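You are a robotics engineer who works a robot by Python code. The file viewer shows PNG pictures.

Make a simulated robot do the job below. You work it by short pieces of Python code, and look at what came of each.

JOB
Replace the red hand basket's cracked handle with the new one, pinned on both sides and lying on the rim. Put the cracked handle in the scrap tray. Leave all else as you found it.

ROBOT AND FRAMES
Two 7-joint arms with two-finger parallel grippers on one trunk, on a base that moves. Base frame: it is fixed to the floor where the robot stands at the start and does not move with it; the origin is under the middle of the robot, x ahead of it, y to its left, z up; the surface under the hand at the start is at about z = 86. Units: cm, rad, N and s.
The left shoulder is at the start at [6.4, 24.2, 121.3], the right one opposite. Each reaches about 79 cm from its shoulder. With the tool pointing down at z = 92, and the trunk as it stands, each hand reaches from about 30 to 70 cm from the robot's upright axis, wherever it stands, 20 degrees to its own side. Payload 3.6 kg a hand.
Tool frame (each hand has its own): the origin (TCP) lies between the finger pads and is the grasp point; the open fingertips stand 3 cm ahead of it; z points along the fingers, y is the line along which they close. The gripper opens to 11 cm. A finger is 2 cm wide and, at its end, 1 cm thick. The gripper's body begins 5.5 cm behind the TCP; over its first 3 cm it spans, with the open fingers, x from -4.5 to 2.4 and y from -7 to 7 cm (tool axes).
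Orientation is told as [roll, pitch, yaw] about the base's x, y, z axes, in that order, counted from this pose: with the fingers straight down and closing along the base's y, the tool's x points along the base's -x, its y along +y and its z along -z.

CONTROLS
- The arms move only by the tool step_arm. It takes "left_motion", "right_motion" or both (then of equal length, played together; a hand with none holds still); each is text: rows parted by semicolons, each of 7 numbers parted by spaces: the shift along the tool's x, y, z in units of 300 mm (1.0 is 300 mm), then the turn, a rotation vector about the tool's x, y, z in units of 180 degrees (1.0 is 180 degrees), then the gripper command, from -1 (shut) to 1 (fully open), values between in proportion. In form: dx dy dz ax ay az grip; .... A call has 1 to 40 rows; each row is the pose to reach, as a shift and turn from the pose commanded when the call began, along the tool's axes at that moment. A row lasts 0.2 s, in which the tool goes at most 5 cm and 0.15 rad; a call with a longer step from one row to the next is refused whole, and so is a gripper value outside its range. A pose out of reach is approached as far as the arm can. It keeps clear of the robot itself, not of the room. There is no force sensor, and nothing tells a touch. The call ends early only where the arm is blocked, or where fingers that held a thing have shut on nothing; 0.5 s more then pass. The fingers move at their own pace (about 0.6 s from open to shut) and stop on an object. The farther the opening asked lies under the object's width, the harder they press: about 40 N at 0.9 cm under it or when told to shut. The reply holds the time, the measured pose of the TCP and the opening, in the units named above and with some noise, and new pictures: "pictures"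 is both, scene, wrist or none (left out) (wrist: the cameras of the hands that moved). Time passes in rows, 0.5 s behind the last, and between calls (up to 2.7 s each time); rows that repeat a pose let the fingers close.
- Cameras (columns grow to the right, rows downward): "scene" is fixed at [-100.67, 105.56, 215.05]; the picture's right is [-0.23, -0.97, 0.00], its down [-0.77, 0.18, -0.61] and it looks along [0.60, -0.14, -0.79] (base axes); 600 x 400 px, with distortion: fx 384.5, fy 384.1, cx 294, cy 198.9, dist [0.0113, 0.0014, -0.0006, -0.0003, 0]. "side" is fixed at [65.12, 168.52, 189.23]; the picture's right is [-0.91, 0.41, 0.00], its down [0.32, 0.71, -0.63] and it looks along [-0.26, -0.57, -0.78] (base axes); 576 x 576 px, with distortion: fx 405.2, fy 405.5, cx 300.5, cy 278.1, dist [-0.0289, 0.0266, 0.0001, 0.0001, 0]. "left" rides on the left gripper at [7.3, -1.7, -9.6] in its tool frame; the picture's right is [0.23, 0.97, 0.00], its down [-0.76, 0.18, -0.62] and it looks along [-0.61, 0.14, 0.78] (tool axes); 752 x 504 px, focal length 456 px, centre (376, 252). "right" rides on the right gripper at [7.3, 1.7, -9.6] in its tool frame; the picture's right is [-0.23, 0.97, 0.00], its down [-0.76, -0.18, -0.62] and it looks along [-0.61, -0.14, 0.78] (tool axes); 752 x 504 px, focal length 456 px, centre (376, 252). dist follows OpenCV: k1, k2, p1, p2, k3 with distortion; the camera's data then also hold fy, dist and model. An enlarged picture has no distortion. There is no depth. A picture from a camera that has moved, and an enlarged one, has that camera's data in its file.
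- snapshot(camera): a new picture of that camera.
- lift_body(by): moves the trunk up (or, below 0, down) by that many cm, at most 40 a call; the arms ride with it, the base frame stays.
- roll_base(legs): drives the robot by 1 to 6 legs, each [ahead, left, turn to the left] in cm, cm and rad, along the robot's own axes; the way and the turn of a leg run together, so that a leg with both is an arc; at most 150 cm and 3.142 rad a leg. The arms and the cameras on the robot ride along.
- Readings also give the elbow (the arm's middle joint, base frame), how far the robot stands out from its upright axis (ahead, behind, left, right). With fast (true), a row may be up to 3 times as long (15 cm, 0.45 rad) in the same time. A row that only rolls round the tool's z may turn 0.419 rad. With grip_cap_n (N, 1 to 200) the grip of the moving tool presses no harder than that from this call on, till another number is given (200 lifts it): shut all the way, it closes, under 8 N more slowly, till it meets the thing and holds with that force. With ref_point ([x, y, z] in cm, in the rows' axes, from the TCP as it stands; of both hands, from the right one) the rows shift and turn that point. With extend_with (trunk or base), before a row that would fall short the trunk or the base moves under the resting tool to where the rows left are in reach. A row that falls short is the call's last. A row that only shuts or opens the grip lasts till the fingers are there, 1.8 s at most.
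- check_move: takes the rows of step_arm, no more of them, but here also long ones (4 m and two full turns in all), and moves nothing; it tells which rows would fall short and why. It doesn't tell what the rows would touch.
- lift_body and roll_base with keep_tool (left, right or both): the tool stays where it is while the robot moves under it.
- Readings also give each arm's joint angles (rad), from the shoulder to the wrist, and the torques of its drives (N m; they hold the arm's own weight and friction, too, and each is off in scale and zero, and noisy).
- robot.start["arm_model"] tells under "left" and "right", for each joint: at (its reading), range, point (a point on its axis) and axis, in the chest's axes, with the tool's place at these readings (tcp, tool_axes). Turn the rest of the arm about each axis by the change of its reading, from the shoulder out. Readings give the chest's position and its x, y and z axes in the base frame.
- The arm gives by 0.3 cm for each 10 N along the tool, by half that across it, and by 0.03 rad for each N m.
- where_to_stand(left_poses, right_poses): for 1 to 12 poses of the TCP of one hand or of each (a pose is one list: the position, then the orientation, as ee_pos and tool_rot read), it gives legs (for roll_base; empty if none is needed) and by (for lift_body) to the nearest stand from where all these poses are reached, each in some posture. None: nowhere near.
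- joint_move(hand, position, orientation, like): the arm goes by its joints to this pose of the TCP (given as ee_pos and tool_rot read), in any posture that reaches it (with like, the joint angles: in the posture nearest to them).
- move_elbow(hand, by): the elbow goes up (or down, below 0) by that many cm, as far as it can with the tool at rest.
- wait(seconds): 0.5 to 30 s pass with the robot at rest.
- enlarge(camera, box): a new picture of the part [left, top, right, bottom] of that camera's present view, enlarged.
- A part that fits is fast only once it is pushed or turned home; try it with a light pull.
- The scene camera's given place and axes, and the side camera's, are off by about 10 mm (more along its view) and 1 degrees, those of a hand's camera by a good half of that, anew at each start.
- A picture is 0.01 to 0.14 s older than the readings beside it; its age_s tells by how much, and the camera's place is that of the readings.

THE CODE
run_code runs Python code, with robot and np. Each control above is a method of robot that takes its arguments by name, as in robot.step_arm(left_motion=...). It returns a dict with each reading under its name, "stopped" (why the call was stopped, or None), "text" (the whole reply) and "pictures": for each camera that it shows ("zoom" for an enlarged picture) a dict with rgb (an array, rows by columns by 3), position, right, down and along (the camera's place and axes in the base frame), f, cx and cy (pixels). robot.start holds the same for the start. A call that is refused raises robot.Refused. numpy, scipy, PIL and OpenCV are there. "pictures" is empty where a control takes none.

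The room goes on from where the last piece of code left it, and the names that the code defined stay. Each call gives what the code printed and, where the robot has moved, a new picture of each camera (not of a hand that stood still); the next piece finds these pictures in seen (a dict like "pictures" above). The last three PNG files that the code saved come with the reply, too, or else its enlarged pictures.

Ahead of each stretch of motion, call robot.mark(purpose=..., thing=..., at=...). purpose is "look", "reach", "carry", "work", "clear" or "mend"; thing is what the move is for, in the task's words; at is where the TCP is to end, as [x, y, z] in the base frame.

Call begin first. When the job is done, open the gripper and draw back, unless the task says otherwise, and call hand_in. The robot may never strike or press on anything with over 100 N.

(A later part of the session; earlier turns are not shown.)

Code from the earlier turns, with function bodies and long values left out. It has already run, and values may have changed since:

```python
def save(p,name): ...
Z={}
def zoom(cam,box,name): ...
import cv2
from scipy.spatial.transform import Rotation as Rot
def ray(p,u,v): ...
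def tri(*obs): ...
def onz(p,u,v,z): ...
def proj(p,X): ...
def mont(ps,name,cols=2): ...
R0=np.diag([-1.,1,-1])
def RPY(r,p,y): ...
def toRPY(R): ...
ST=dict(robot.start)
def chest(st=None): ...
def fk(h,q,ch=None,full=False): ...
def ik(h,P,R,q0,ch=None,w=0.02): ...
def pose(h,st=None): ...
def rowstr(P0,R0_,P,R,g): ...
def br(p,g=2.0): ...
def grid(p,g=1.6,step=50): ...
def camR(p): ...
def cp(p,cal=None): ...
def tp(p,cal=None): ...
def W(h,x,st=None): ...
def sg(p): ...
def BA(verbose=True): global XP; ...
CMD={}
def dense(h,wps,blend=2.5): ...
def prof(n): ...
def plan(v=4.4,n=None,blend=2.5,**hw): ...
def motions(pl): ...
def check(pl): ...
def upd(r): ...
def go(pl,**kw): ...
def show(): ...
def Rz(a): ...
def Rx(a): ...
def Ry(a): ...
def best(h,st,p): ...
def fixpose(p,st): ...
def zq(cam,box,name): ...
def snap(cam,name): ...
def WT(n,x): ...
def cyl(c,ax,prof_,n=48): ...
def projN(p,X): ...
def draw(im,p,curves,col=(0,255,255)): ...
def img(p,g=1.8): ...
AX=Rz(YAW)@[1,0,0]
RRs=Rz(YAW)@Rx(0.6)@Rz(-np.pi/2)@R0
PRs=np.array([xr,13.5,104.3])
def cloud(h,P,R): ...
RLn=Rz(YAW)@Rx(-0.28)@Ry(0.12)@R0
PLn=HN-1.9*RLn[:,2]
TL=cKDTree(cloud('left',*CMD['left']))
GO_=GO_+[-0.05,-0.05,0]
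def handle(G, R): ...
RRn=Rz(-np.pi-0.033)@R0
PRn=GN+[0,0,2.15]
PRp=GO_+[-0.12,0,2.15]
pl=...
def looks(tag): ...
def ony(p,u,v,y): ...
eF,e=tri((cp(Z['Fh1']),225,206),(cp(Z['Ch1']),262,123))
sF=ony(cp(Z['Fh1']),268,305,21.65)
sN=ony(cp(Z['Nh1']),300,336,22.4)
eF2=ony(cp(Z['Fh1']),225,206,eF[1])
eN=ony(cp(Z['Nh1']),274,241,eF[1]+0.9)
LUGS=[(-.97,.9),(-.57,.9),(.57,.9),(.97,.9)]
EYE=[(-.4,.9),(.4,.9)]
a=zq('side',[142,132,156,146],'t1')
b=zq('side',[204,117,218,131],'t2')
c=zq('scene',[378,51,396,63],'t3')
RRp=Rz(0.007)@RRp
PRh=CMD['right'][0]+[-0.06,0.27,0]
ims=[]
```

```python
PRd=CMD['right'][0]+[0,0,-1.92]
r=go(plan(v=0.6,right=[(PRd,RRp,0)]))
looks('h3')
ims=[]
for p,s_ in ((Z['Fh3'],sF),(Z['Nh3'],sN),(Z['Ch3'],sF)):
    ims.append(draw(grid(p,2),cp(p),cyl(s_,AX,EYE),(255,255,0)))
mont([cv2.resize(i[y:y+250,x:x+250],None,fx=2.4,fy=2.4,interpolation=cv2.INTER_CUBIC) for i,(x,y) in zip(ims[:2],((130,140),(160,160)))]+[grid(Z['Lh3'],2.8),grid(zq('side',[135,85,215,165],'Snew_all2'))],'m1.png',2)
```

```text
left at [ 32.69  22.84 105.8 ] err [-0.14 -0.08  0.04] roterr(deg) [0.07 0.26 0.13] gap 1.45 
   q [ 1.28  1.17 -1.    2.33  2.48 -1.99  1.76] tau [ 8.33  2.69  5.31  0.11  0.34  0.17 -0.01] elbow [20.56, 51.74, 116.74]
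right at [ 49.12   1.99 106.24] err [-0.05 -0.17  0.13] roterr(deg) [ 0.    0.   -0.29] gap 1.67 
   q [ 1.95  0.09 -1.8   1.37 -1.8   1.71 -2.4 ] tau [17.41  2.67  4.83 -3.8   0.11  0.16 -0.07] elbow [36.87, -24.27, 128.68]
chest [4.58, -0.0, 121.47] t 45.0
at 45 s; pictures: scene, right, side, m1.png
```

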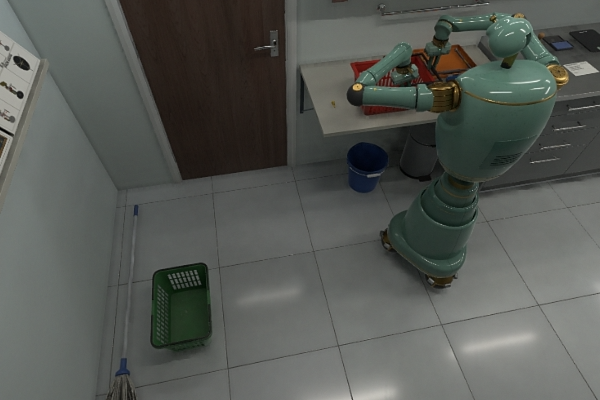

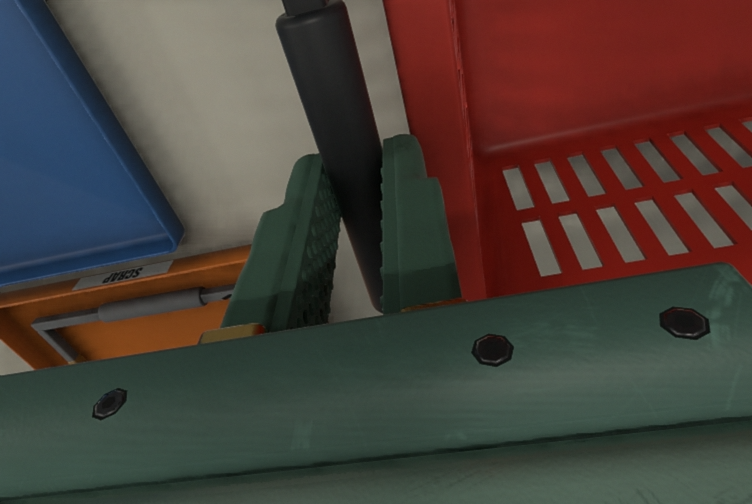

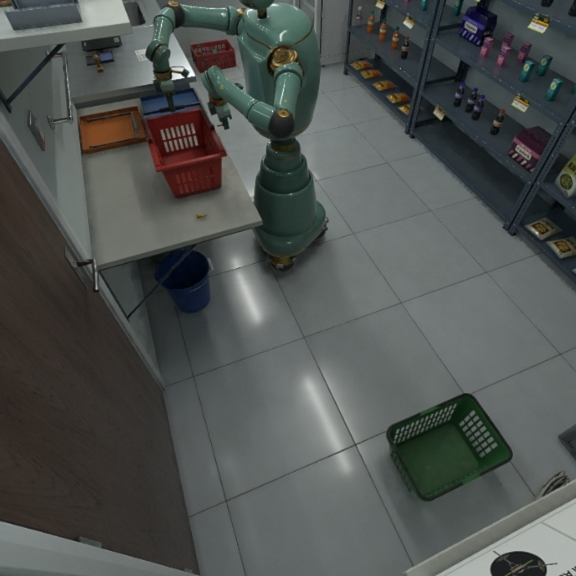

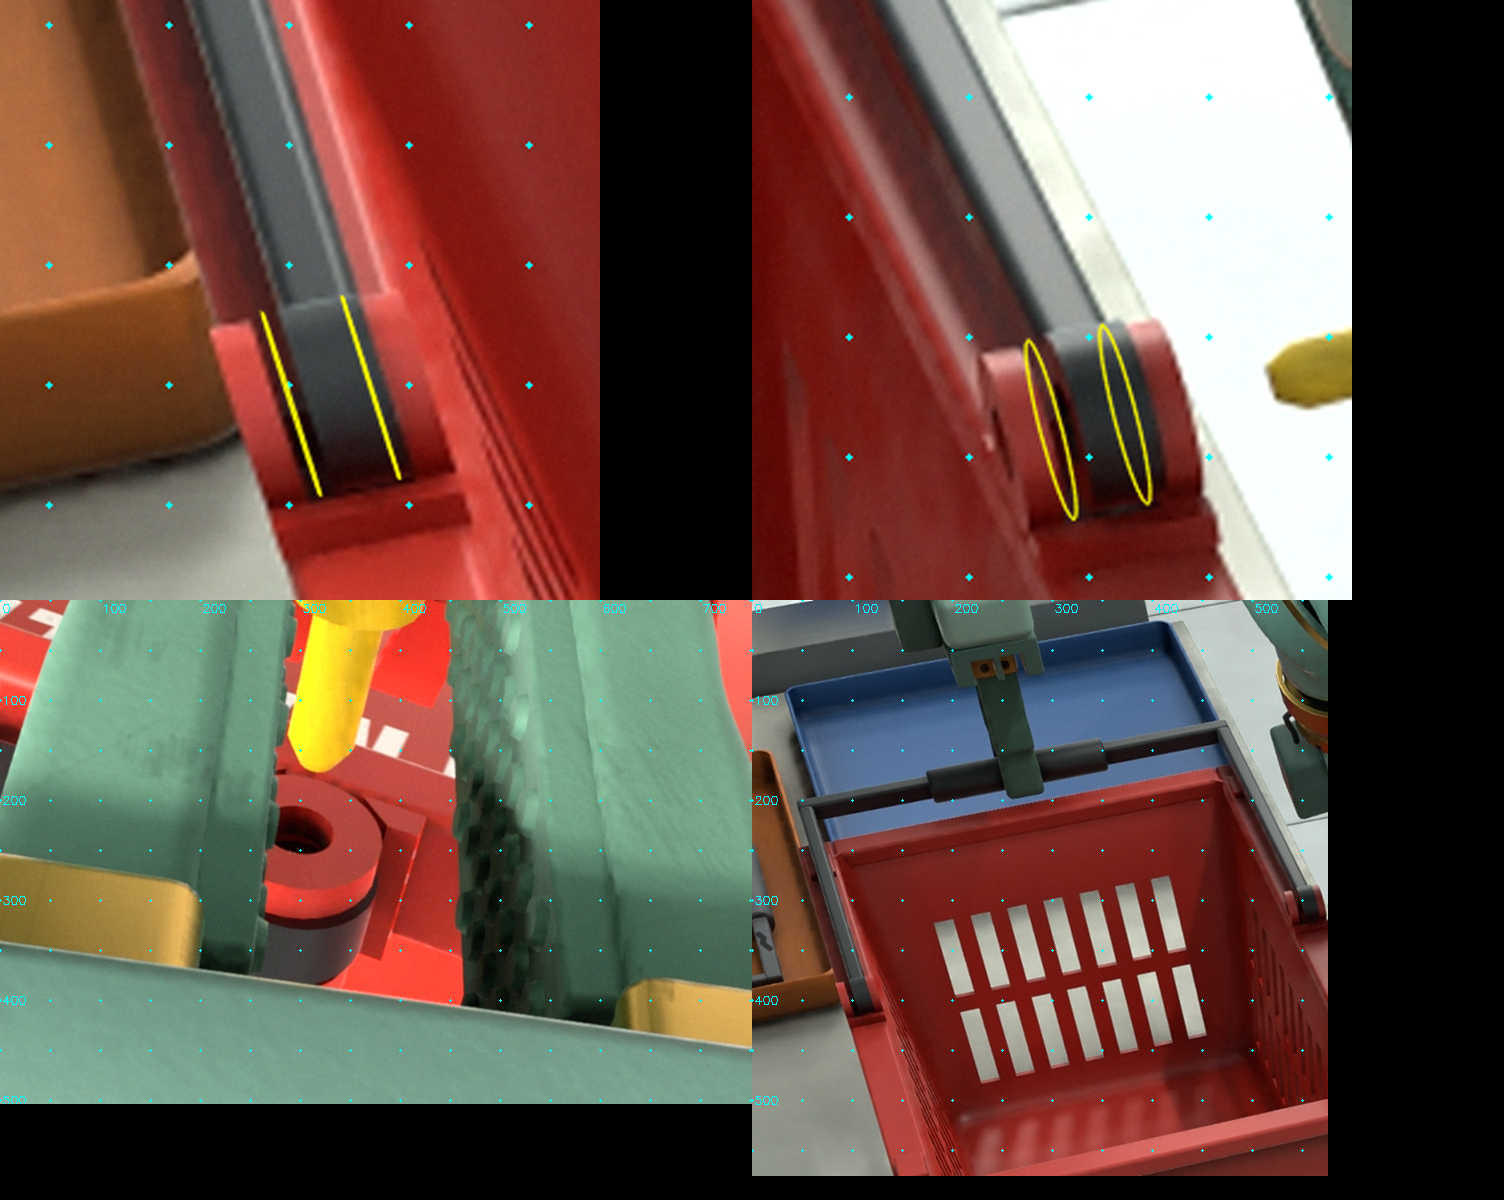

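```python
pl=plan(right=[(PRd+[0,0,5],RRp,3.2),(PRs-6.5*RRs[:,2],RRs,4.2),(PRs,RRs,3.8)],blend=1.5)
pl['right']=[(PRd,RRp,3.0)]+[(P,R,max(g,3.0)) for P,R,g in pl['right']]+[(PRs,RRs,0)]
print(min(TL.query(cloud('right',P,R))[0].min() for P,R,g in pl['right']));check(pl)
robot.mark(purpose='reach',thing='basket rim, to steady it',at=list(map(float,PRs)))
r=go({'right':pl['right'][:-1]})
r=go({'right':pl['right'][-1:]})
a=zq('left',[260,150,500,370],'Lnear_pre_z');b=zq('side',[196,108,232,144],'Snear_pre')
mont([grid(Z['Lnear_out_z'],2.4),grid(Z['Snear_out']),grid(a,2.4),grid(b)],'m1.png')
```

```text
3.0570645949721116
19 rows: every row is in reach
left at [ 32.68  22.81 105.82] err [-0.15 -0.11  0.06] roterr(deg) [0.07 0.26 0.13] gap 1.45 
   q [ 1.28  1.17 -1.    2.33  2.48 -1.99  1.76] tau [ 7.8   3.08  5.17 -0.08  0.3   0.18 -0.01] elbow [20.56, 51.74, 116.74]
right at [ 37.68  13.5  104.37] err [-0.07  0.    0.07] roterr(deg) [0.12 0.04 0.02] gap 3.84 
   q [ 1.57  0.16 -1.49  1.85 -2.11  1.26 -0.19] tau [14.73  0.9   5.43  0.22 -0.19 -0.38  0.06] elbow [37.46, -26.45, 117.33]
chest [4.57, -0.02, 121.44] t 49.3
left at [ 32.68  22.83 105.81] err [-0.15 -0.09  0.05] roterr(deg) [0.13 0.26 0.12] gap 1.45 
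   q [ 1.28  1.17 -1.    2.33  2.48 -1.99  1.76] tau [ 8.56  2.77  5.04 -0.05  0.32  0.19  0.01] elbow [20.56, 51.74, 116.74]
right at [ 37.71  13.51 104.41] err [-0.04  0.01  0.11] roterr(deg) [0.12 0.04 0.02] gap 1.85 
   q [ 1.57  0.16 -1.49  1.84 -2.11  1.26 -0.19] tau [15.46  0.96  5.77  0.03 -0.21 -0.49  0.04] elbow [37.4, -26.1, 117.84]
chest [4.57, -0.01, 121.44] t 49.9
at 50 s; pictures: scene, right, side, m1.png
```

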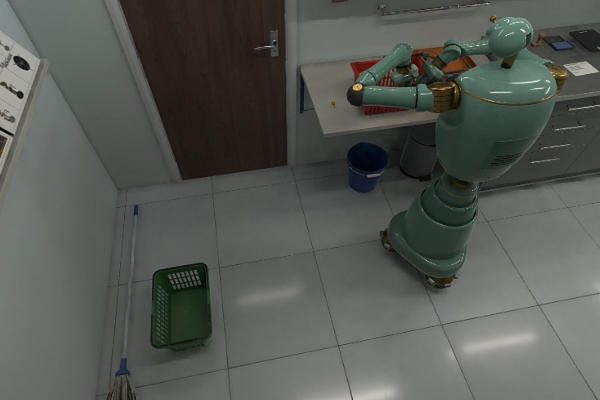

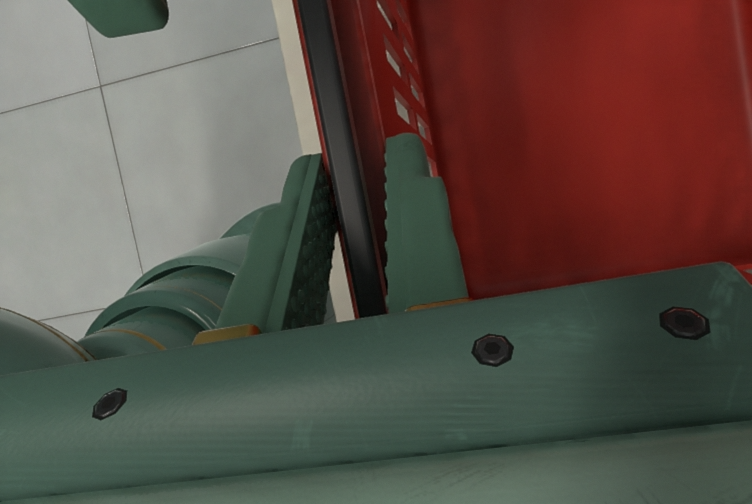

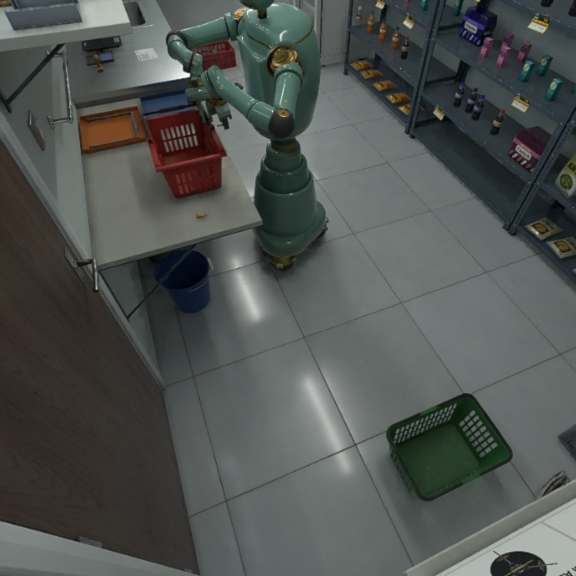

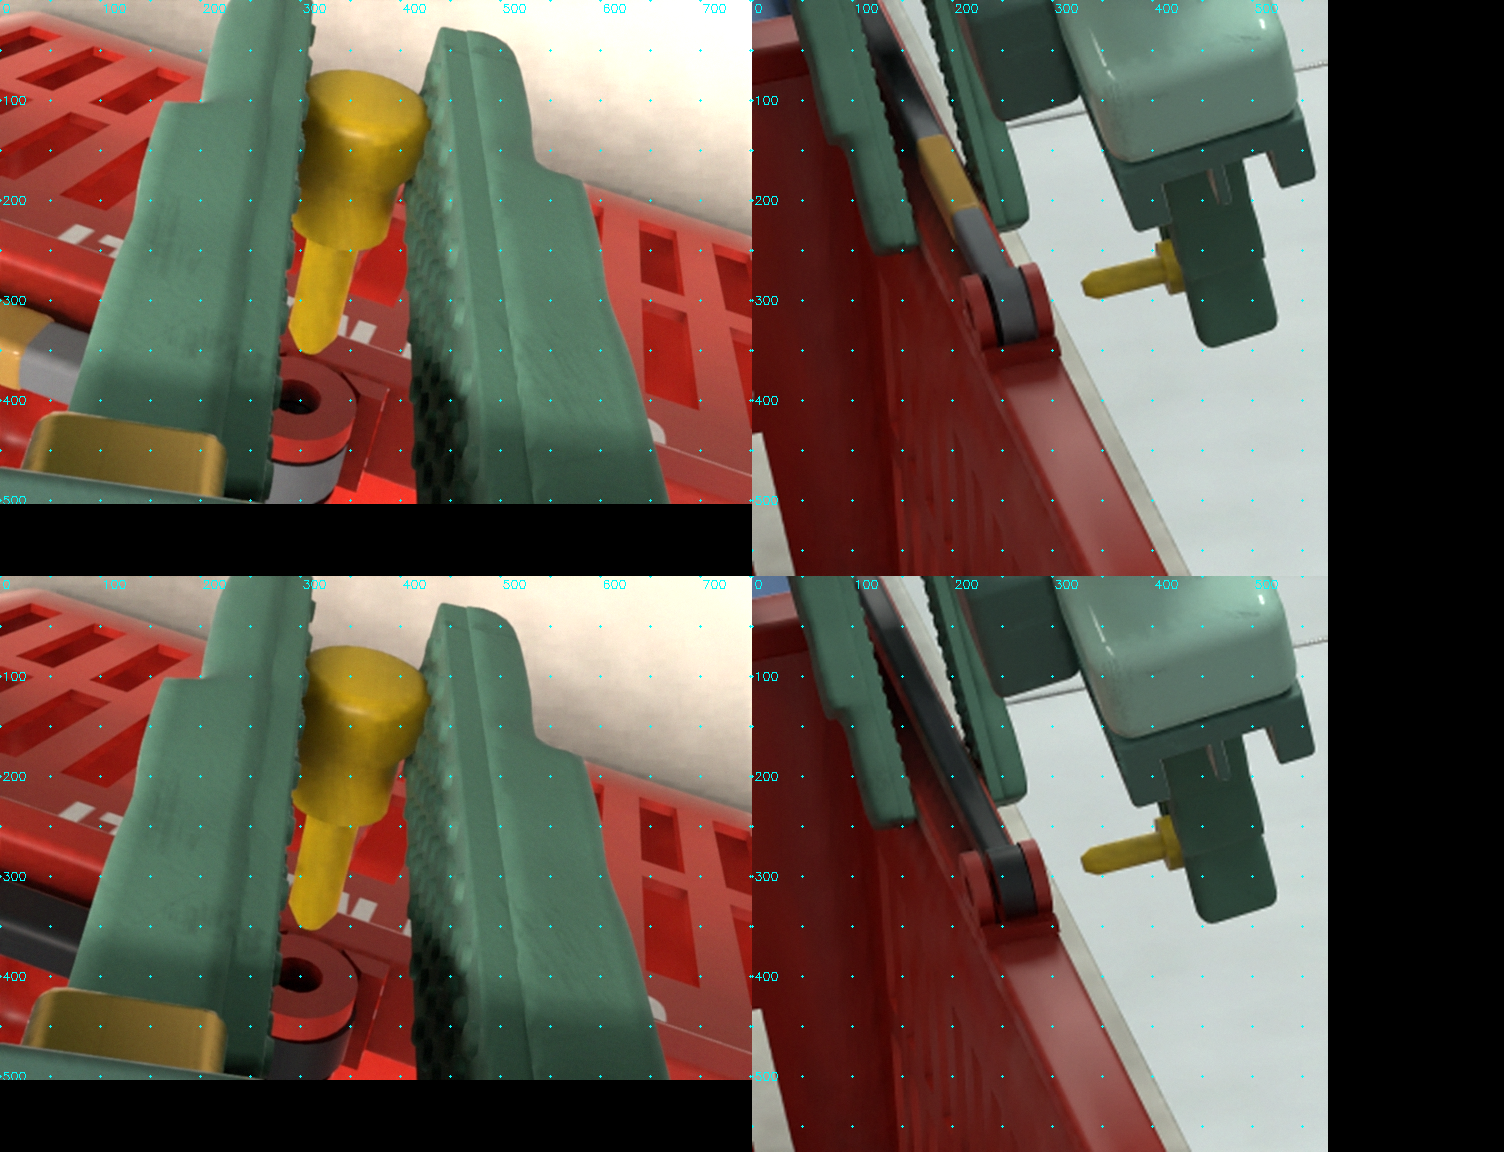

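```python
robot.mark(purpose='work',thing='near pin',at=list(map(float,PLn)))
r=go(plan(v=0.45,left=[(PLn-1.7*AX+[0,0,-0.03],RLn,0)]))
a=zq('left',[260,150,500,370],'t1');b=zq('side',[196,108,232,144],'t2')
mont([grid(a,2.4),grid(b)],'m1.png')
```

```text
left at [ 34.28  22.89 105.74] err [-0.05  0.02  0.01] roterr(deg) [0.13 0.32 0.12] gap 1.45 
   q [ 1.29  1.13 -1.01  2.27  2.48 -2.01  1.75] tau [ 8.94  2.37  5.29  0.57  0.22  0.23 -0.02] elbow [21.3, 51.63, 116.75]
right at [ 37.72  13.51 104.41] err [-0.03  0.01  0.11] roterr(deg) [0.12 0.04 0.02] gap 1.86 
   q [ 1.57  0.16 -1.49  1.84 -2.11  1.26 -0.19] tau [15.41  0.66  5.85 -0.28 -0.23 -0.54  0.04] elbow [37.4, -26.1, 117.84]
chest [4.57, -0.01, 121.44] t 51.2
at 51 s; pictures: scene, left, side, m1.png
```

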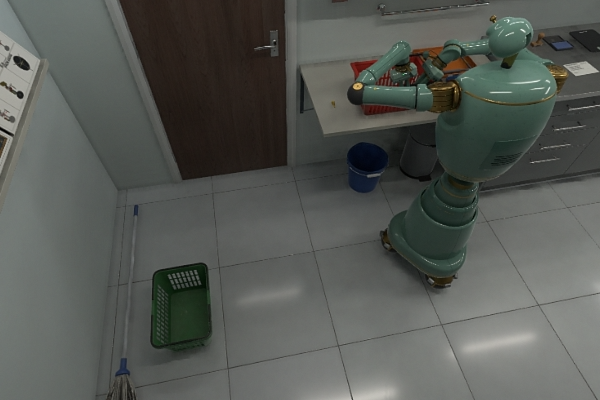

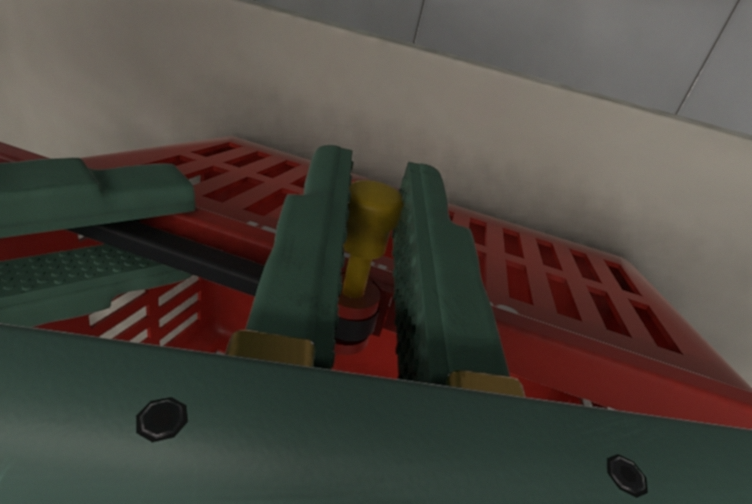

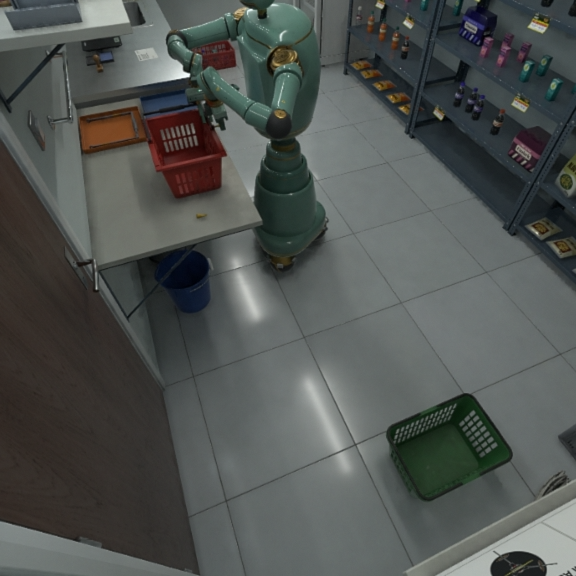

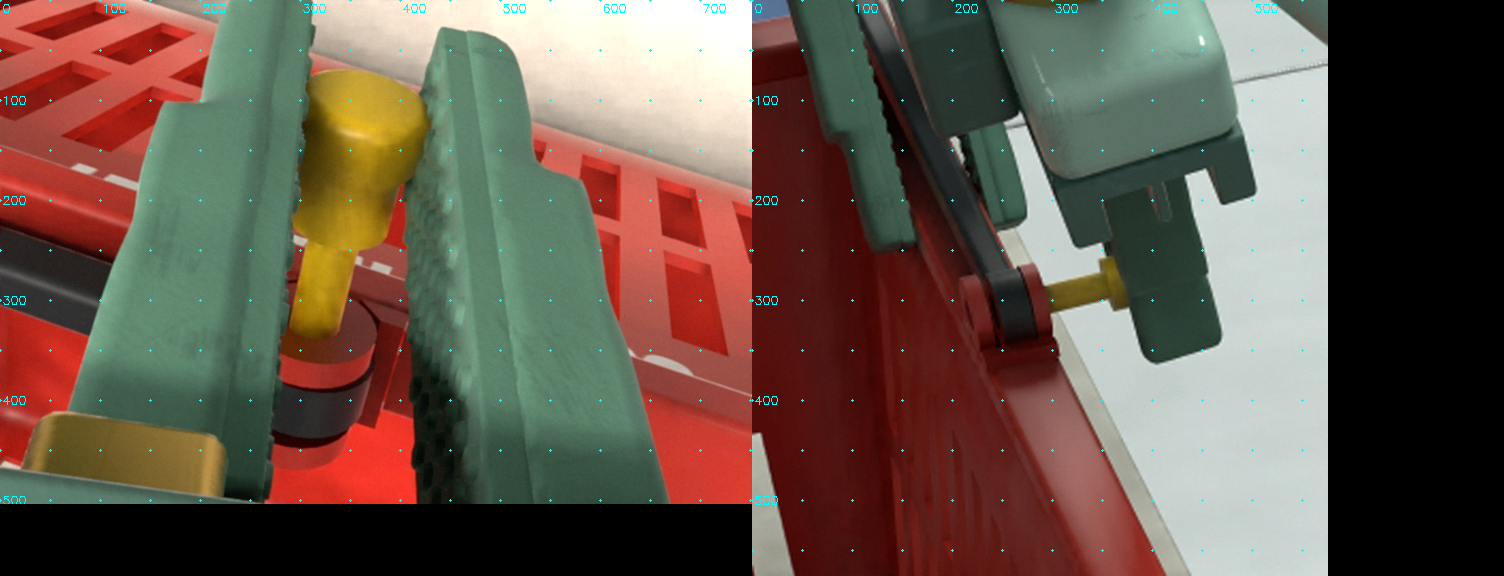

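```python
def force(h,st0,st1=None):
    st1=st1 or ST
    q=np.array(st1[h+'_joint angles']);P,R=fk(h,q);J=np.zeros((6,7))
    for i in range(7):
        d=np.zeros(7);d[i]=1e-4;p,r=fk(h,q+d);J[:3,i]=(p-P)/1e-2;J[3:,i]=Rot.from_matrix(r@R.T).as_rotvec()/1e-4
    dt=np.array(st1[h+'_joint torques'])-np.array(st0[h+'_joint torques']);w=1/np.array([.6,.5,.3,.4,.08,.08,.05])
    A=np.r_[J.T*w[:,None],np.diag([.03,.03,.03,1,1,1])];return np.linalg.lstsq(A,np.r_[dt*w,np.zeros(6)],rcond=None)[0]
stA=dict(ST)
r=go(plan(v=0.45,left=[(PLn+0.35*AX+[0,0,-0.03],RLn,0)]))
print('force by hand',force('left',stA),force('right',stA))
a=zq('left',[260,150,500,370],'t1');b=zq('side',[196,108,232,144],'t2')
def crop(im,x,y,w,h,s): return cv2.resize(im[y:y+h,x:x+w],None,fx=s,fy=s,interpolation=cv2.INTER_CUBIC)
mont([crop(img(a,2.4),220,50,250,350,1.8),crop(img(b,2),170,220,210,210,3),crop(img(Z['Lnear_shut_z'],2.4),220,50,250,350,1.8),crop(img(Z['Snear_shut'],2),170,220,210,210,3)],'m1.png')
```

```text
left at [ 36.1   22.75 105.62] err [-0.28 -0.05 -0.11] roterr(deg) [0.04 0.73 0.02] gap 1.45 
   q [ 1.31  1.09 -1.03  2.2   2.48 -2.04  1.73] tau [10.92  1.76  6.61 -2.57 -1.72  0.02  0.04] elbow [22.43, 50.97, 116.34]
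right at [ 38.08  13.32 104.51] err [ 0.33 -0.18  0.21] roterr(deg) [ 0.21 -0.39 -1.3 ] gap 1.85 
   q [ 1.57  0.16 -1.49  1.84 -2.13  1.26 -0.17] tau [13.63 -2.76  5.56  5.77  1.45 -0.46 -0.38] elbow [37.4, -26.1, 117.84]
chest [4.58, 0.01, 121.44] t 53.0
force by hand [13.91 -2.4  -0.52  0.25  0.35 -0.07] [-15.22  -6.87   1.05   1.07  -0.81   0.01]
at 53 s; pictures: scene, right, left, side, m1.png
```

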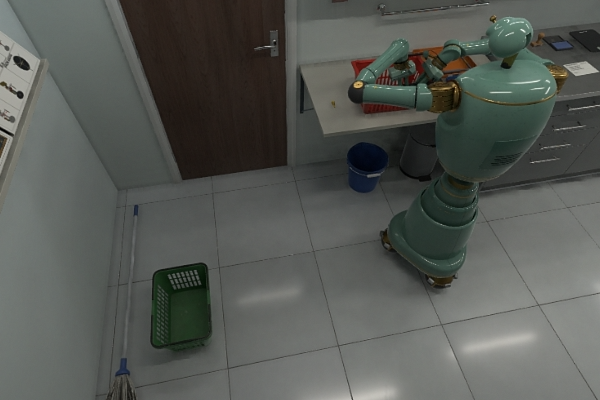

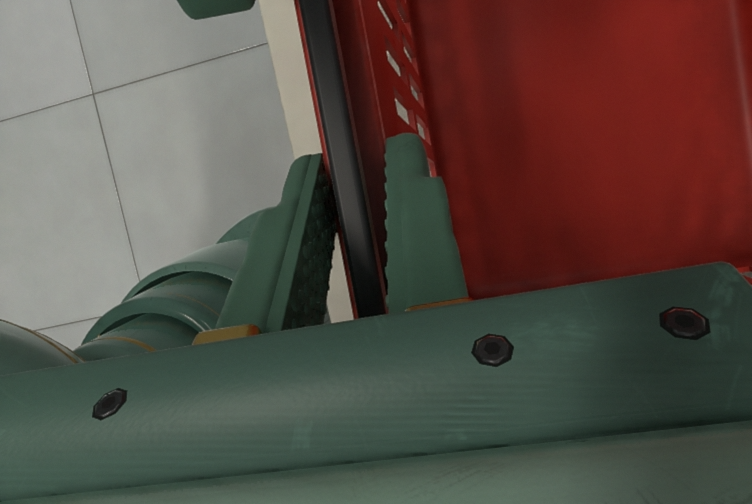

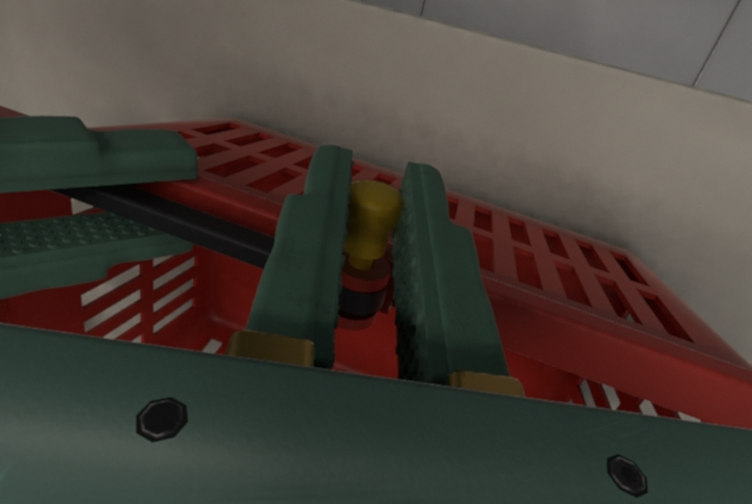

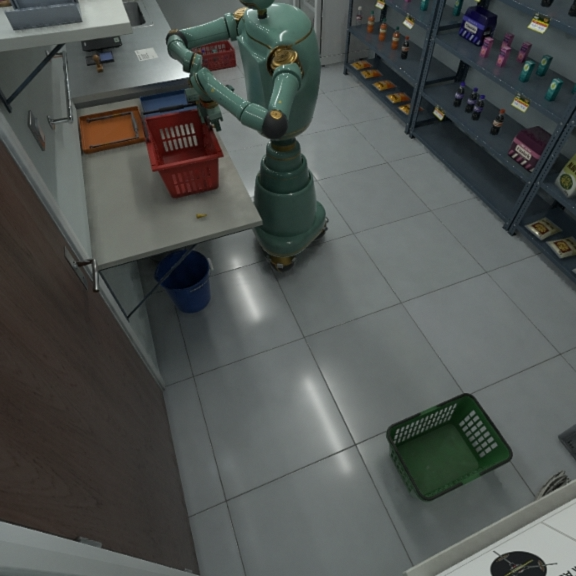

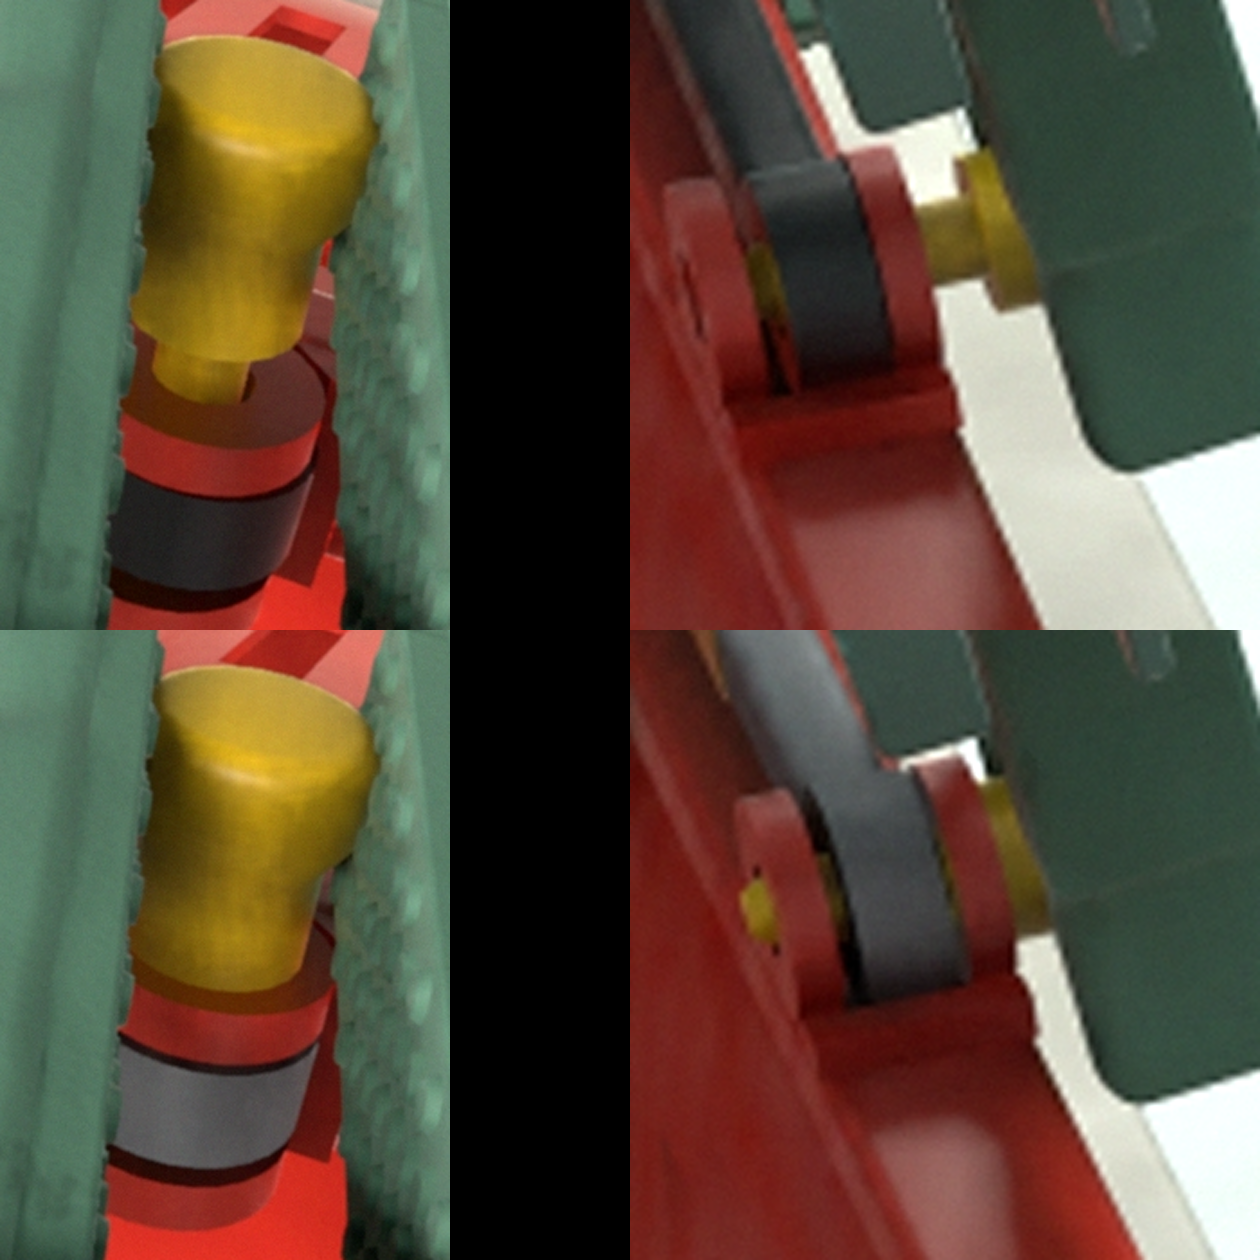

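```python
b=zq('side',[135,125,235,200],'bask3');c=zq('left',[300,220,420,340],'t1');d=zq('side',[180,95,276,191],'t2')
mont([grid(Z['bask1']),grid(b),grid(c,2.8),crop(img(d,2),140,140,110,100,6)],'m1.png')
```

```text
at 53 s; pictures: m1.png
```

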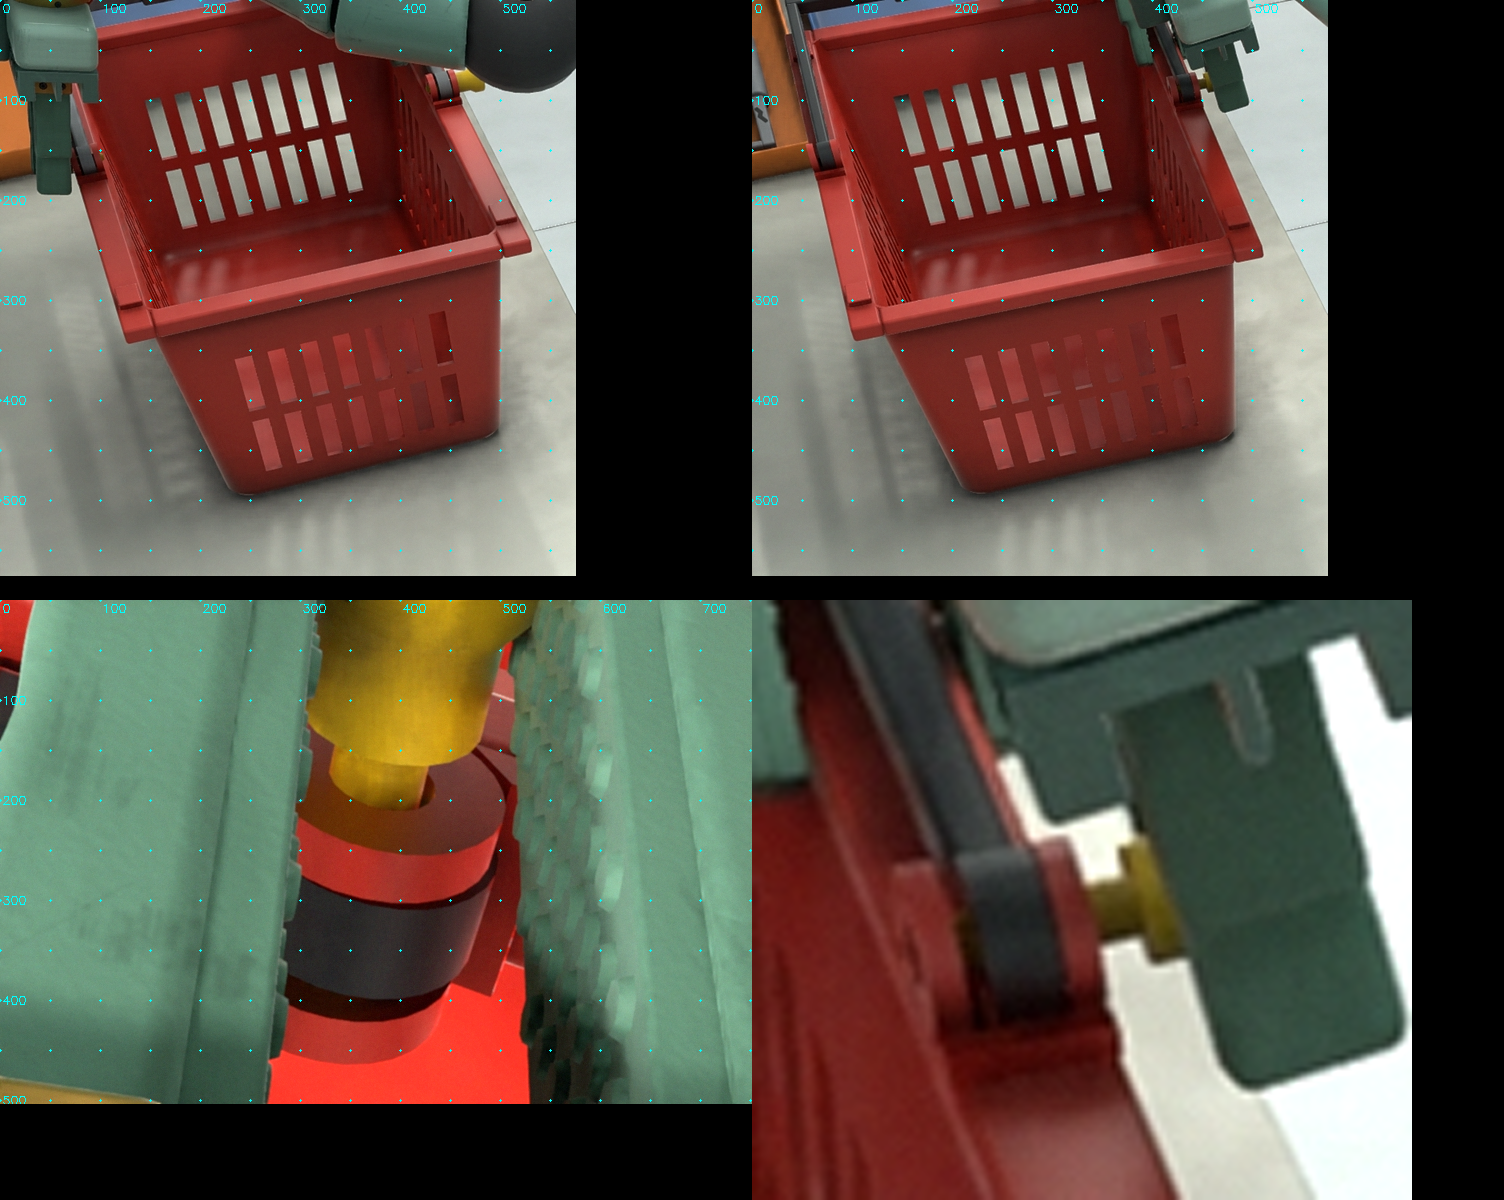

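```python
def yel(p):
    a=np.asarray(p['rgb']).astype(float);a=cv2.GaussianBlur(a,(0,0),0.8);r_,g_,b_=a[...,0],a[...,1],a[...,2]
    return ((g_>0.55*r_)&(r_>g_*1.03)&(b_<0.5*g_)&(r_>25))
m=yel(Z['Lnear_out_z']);rows=np.arange(256,322)
cs=np.array([np.nonzero(m[v,270:380])[0].mean()+270.5 for v in rows]);ws=np.array([m[v,270:380].sum() for v in rows]);k=np.polyfit(rows+.5,cs,1);print(k,ws[::10],np.nonzero(m[:,270:380].any(1))[0].max())
pz=tp(Z['Lnear_out_z']);axt=RLn.T@AX;ht=np.array([0,0,1.9])
for s_ in (0,1.35,2.5,3.5): 
    uv=proj(pz,ht+s_*axt);print(s_,uv,np.polyval(k,uv[1]))
a=zq('left',[260,150,500,370],'Lj');b=zq('side',[196,108,232,144],'Sj')
ims=[]
for p,dep in ((Z['Lnear_shut_z'],0),(a,0.53)):
    im=crop(img(p,2.6),250,190,170,230,3.5);q=tp(p);q['f']*=3.5;q['cx']=(q['cx']-250)*3.5;q['cy']=(q['cy']-190)*3.5
    draw(im,q,cyl(ht+(2.27+dep)*axt+[0,0.0,0],axt,[(s_,.87) for s_,_ in LUGS]))
    for v in range(200,420,6): cv2.circle(im,(int((np.polyval(k,v)-250)*3.5),int((v-190)*3.5)),1,(255,255,255),-1)
    ims.append(im)
for p in (Z['Snear_out'],Z['Snear_shut'],b): ims.append(grid({'rgb':crop(img(p,2.2),175,240,140,130,4.2)},1))
mont(ims[:2]+ims[3:],'m1.png')
```

```text
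[ -0.24 390.82] [54 53 52 53 52 51 50] 354
0 [360.93 127.85] 360.53206628515363
1.35 [337.64 222.31] 338.15489616555124
2.5 [319.64 295.3 ] 320.86399543698144
3.5 [305.2  353.88] 306.9868122625458
at 53 s; pictures: m1.png
```

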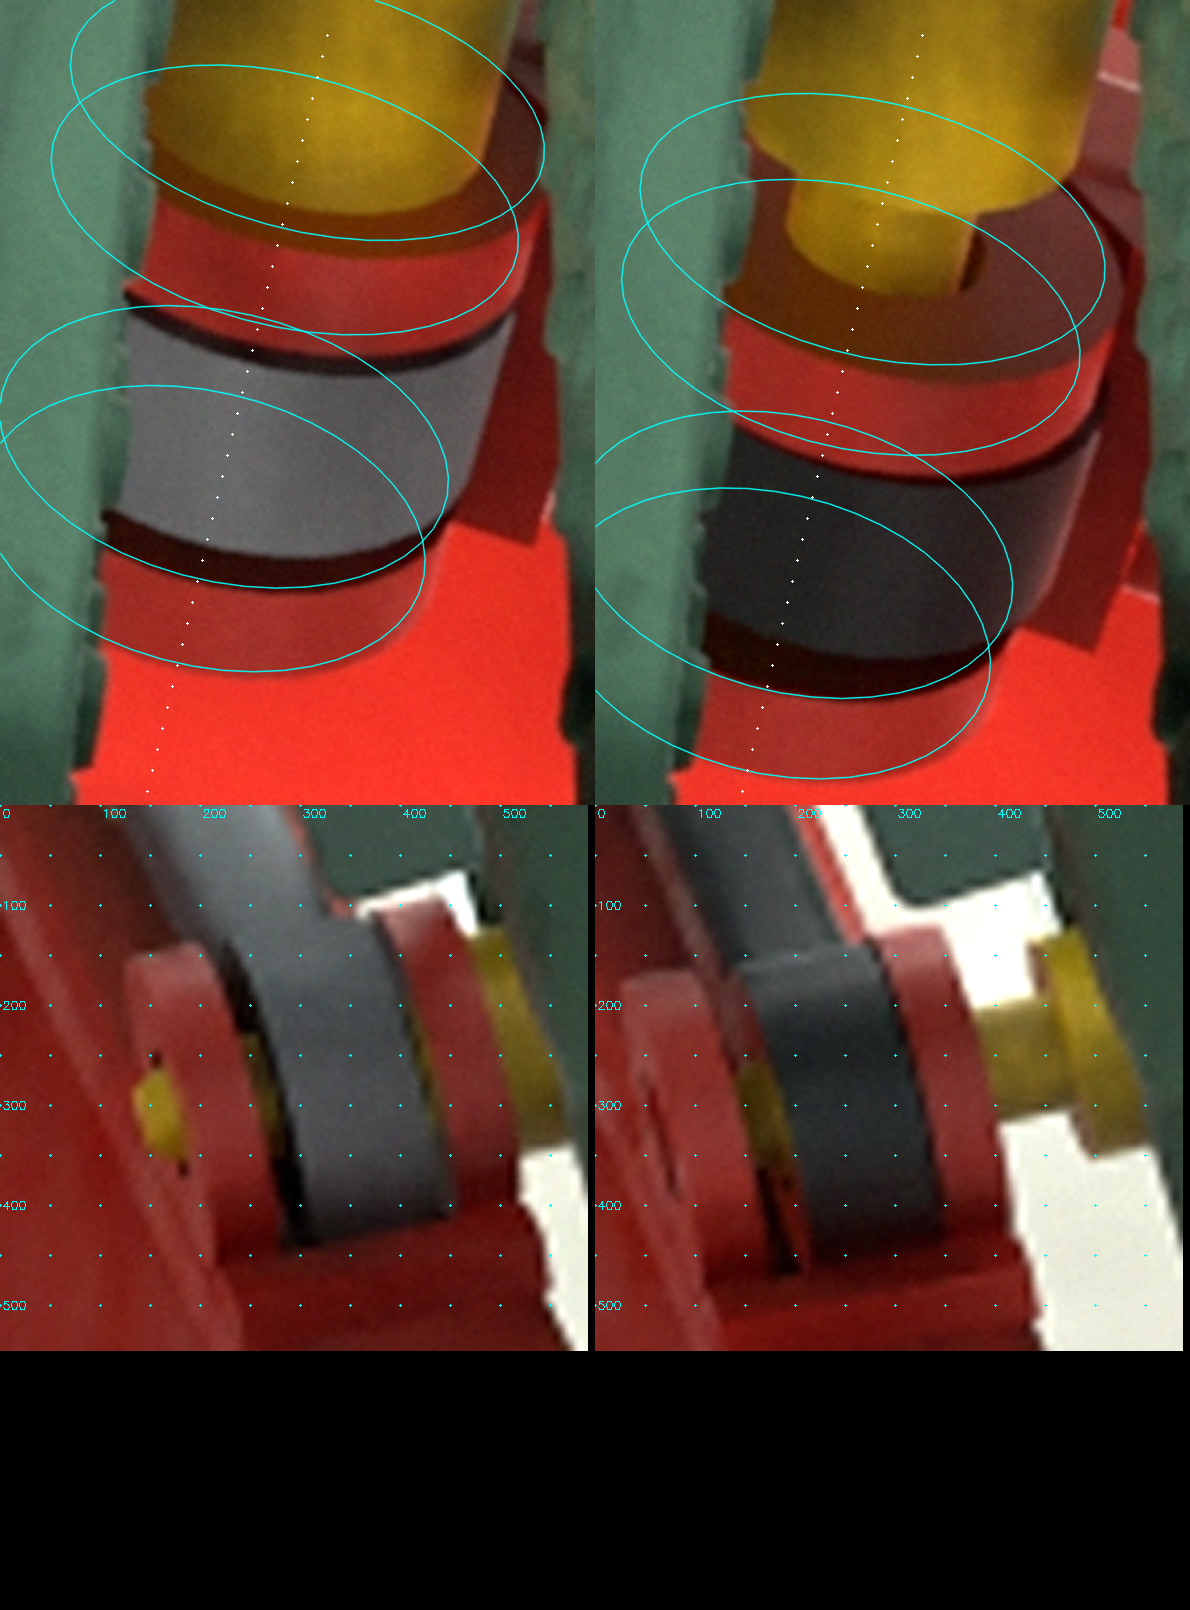

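```python
robot.mark(purpose='work',thing='near pin',at=list(map(float,PLn)))
r=go(plan(n=4,right=[(PRs-0.27*AX,Rz(0.03)@RRs,0)]))
def nearlook():
    print('force by hand',force('left',stA),force('right',stA))
    a=zq('left',[260,150,500,370],'t1');b=zq('side',[196,108,232,144],'t2');c=zq('side',[135,125,235,200],'t3')
    mont([crop(img(a,2.4),220,50,250,350,1.8),crop(img(b,2),170,220,210,210,3),grid(c),crop(img(Z['Lnear_shut_z'],2.4),220,50,250,350,1.8),crop(img(Z['Snear_shut'],2),170,220,210,210,3),grid(Z['bask1'])],'m1.png',3)
nearlook()
```

```text
left at [ 36.07  22.7  105.62] err [-0.31 -0.1  -0.11] roterr(deg) [-0.07  0.73 -0.14] gap 1.45 
   q [ 1.31  1.09 -1.03  2.2   2.48 -2.04  1.73] tau [10.9   2.76  6.9  -3.06 -2.19 -0.05  0.06] elbow [22.43, 50.97, 116.34]
right at [ 38.04  13.38 104.49] err [ 0.56 -0.13  0.19] roterr(deg) [-0.01 -0.61 -2.67] gap 1.85 
   q [ 1.58  0.16 -1.49  1.85 -2.13  1.26 -0.17] tau [13.32 -4.71  5.58  8.65  2.37 -0.74 -0.94] elbow [37.41, -26.03, 117.82]
chest [4.6, -0.01, 121.44] t 54.1
force by hand [14.13  0.17 -1.87 -0.28 -0.07  0.15] [-20.84  -9.35   1.88   1.62  -0.85   0.68]
at 54 s; pictures: scene, side, m1.png
```

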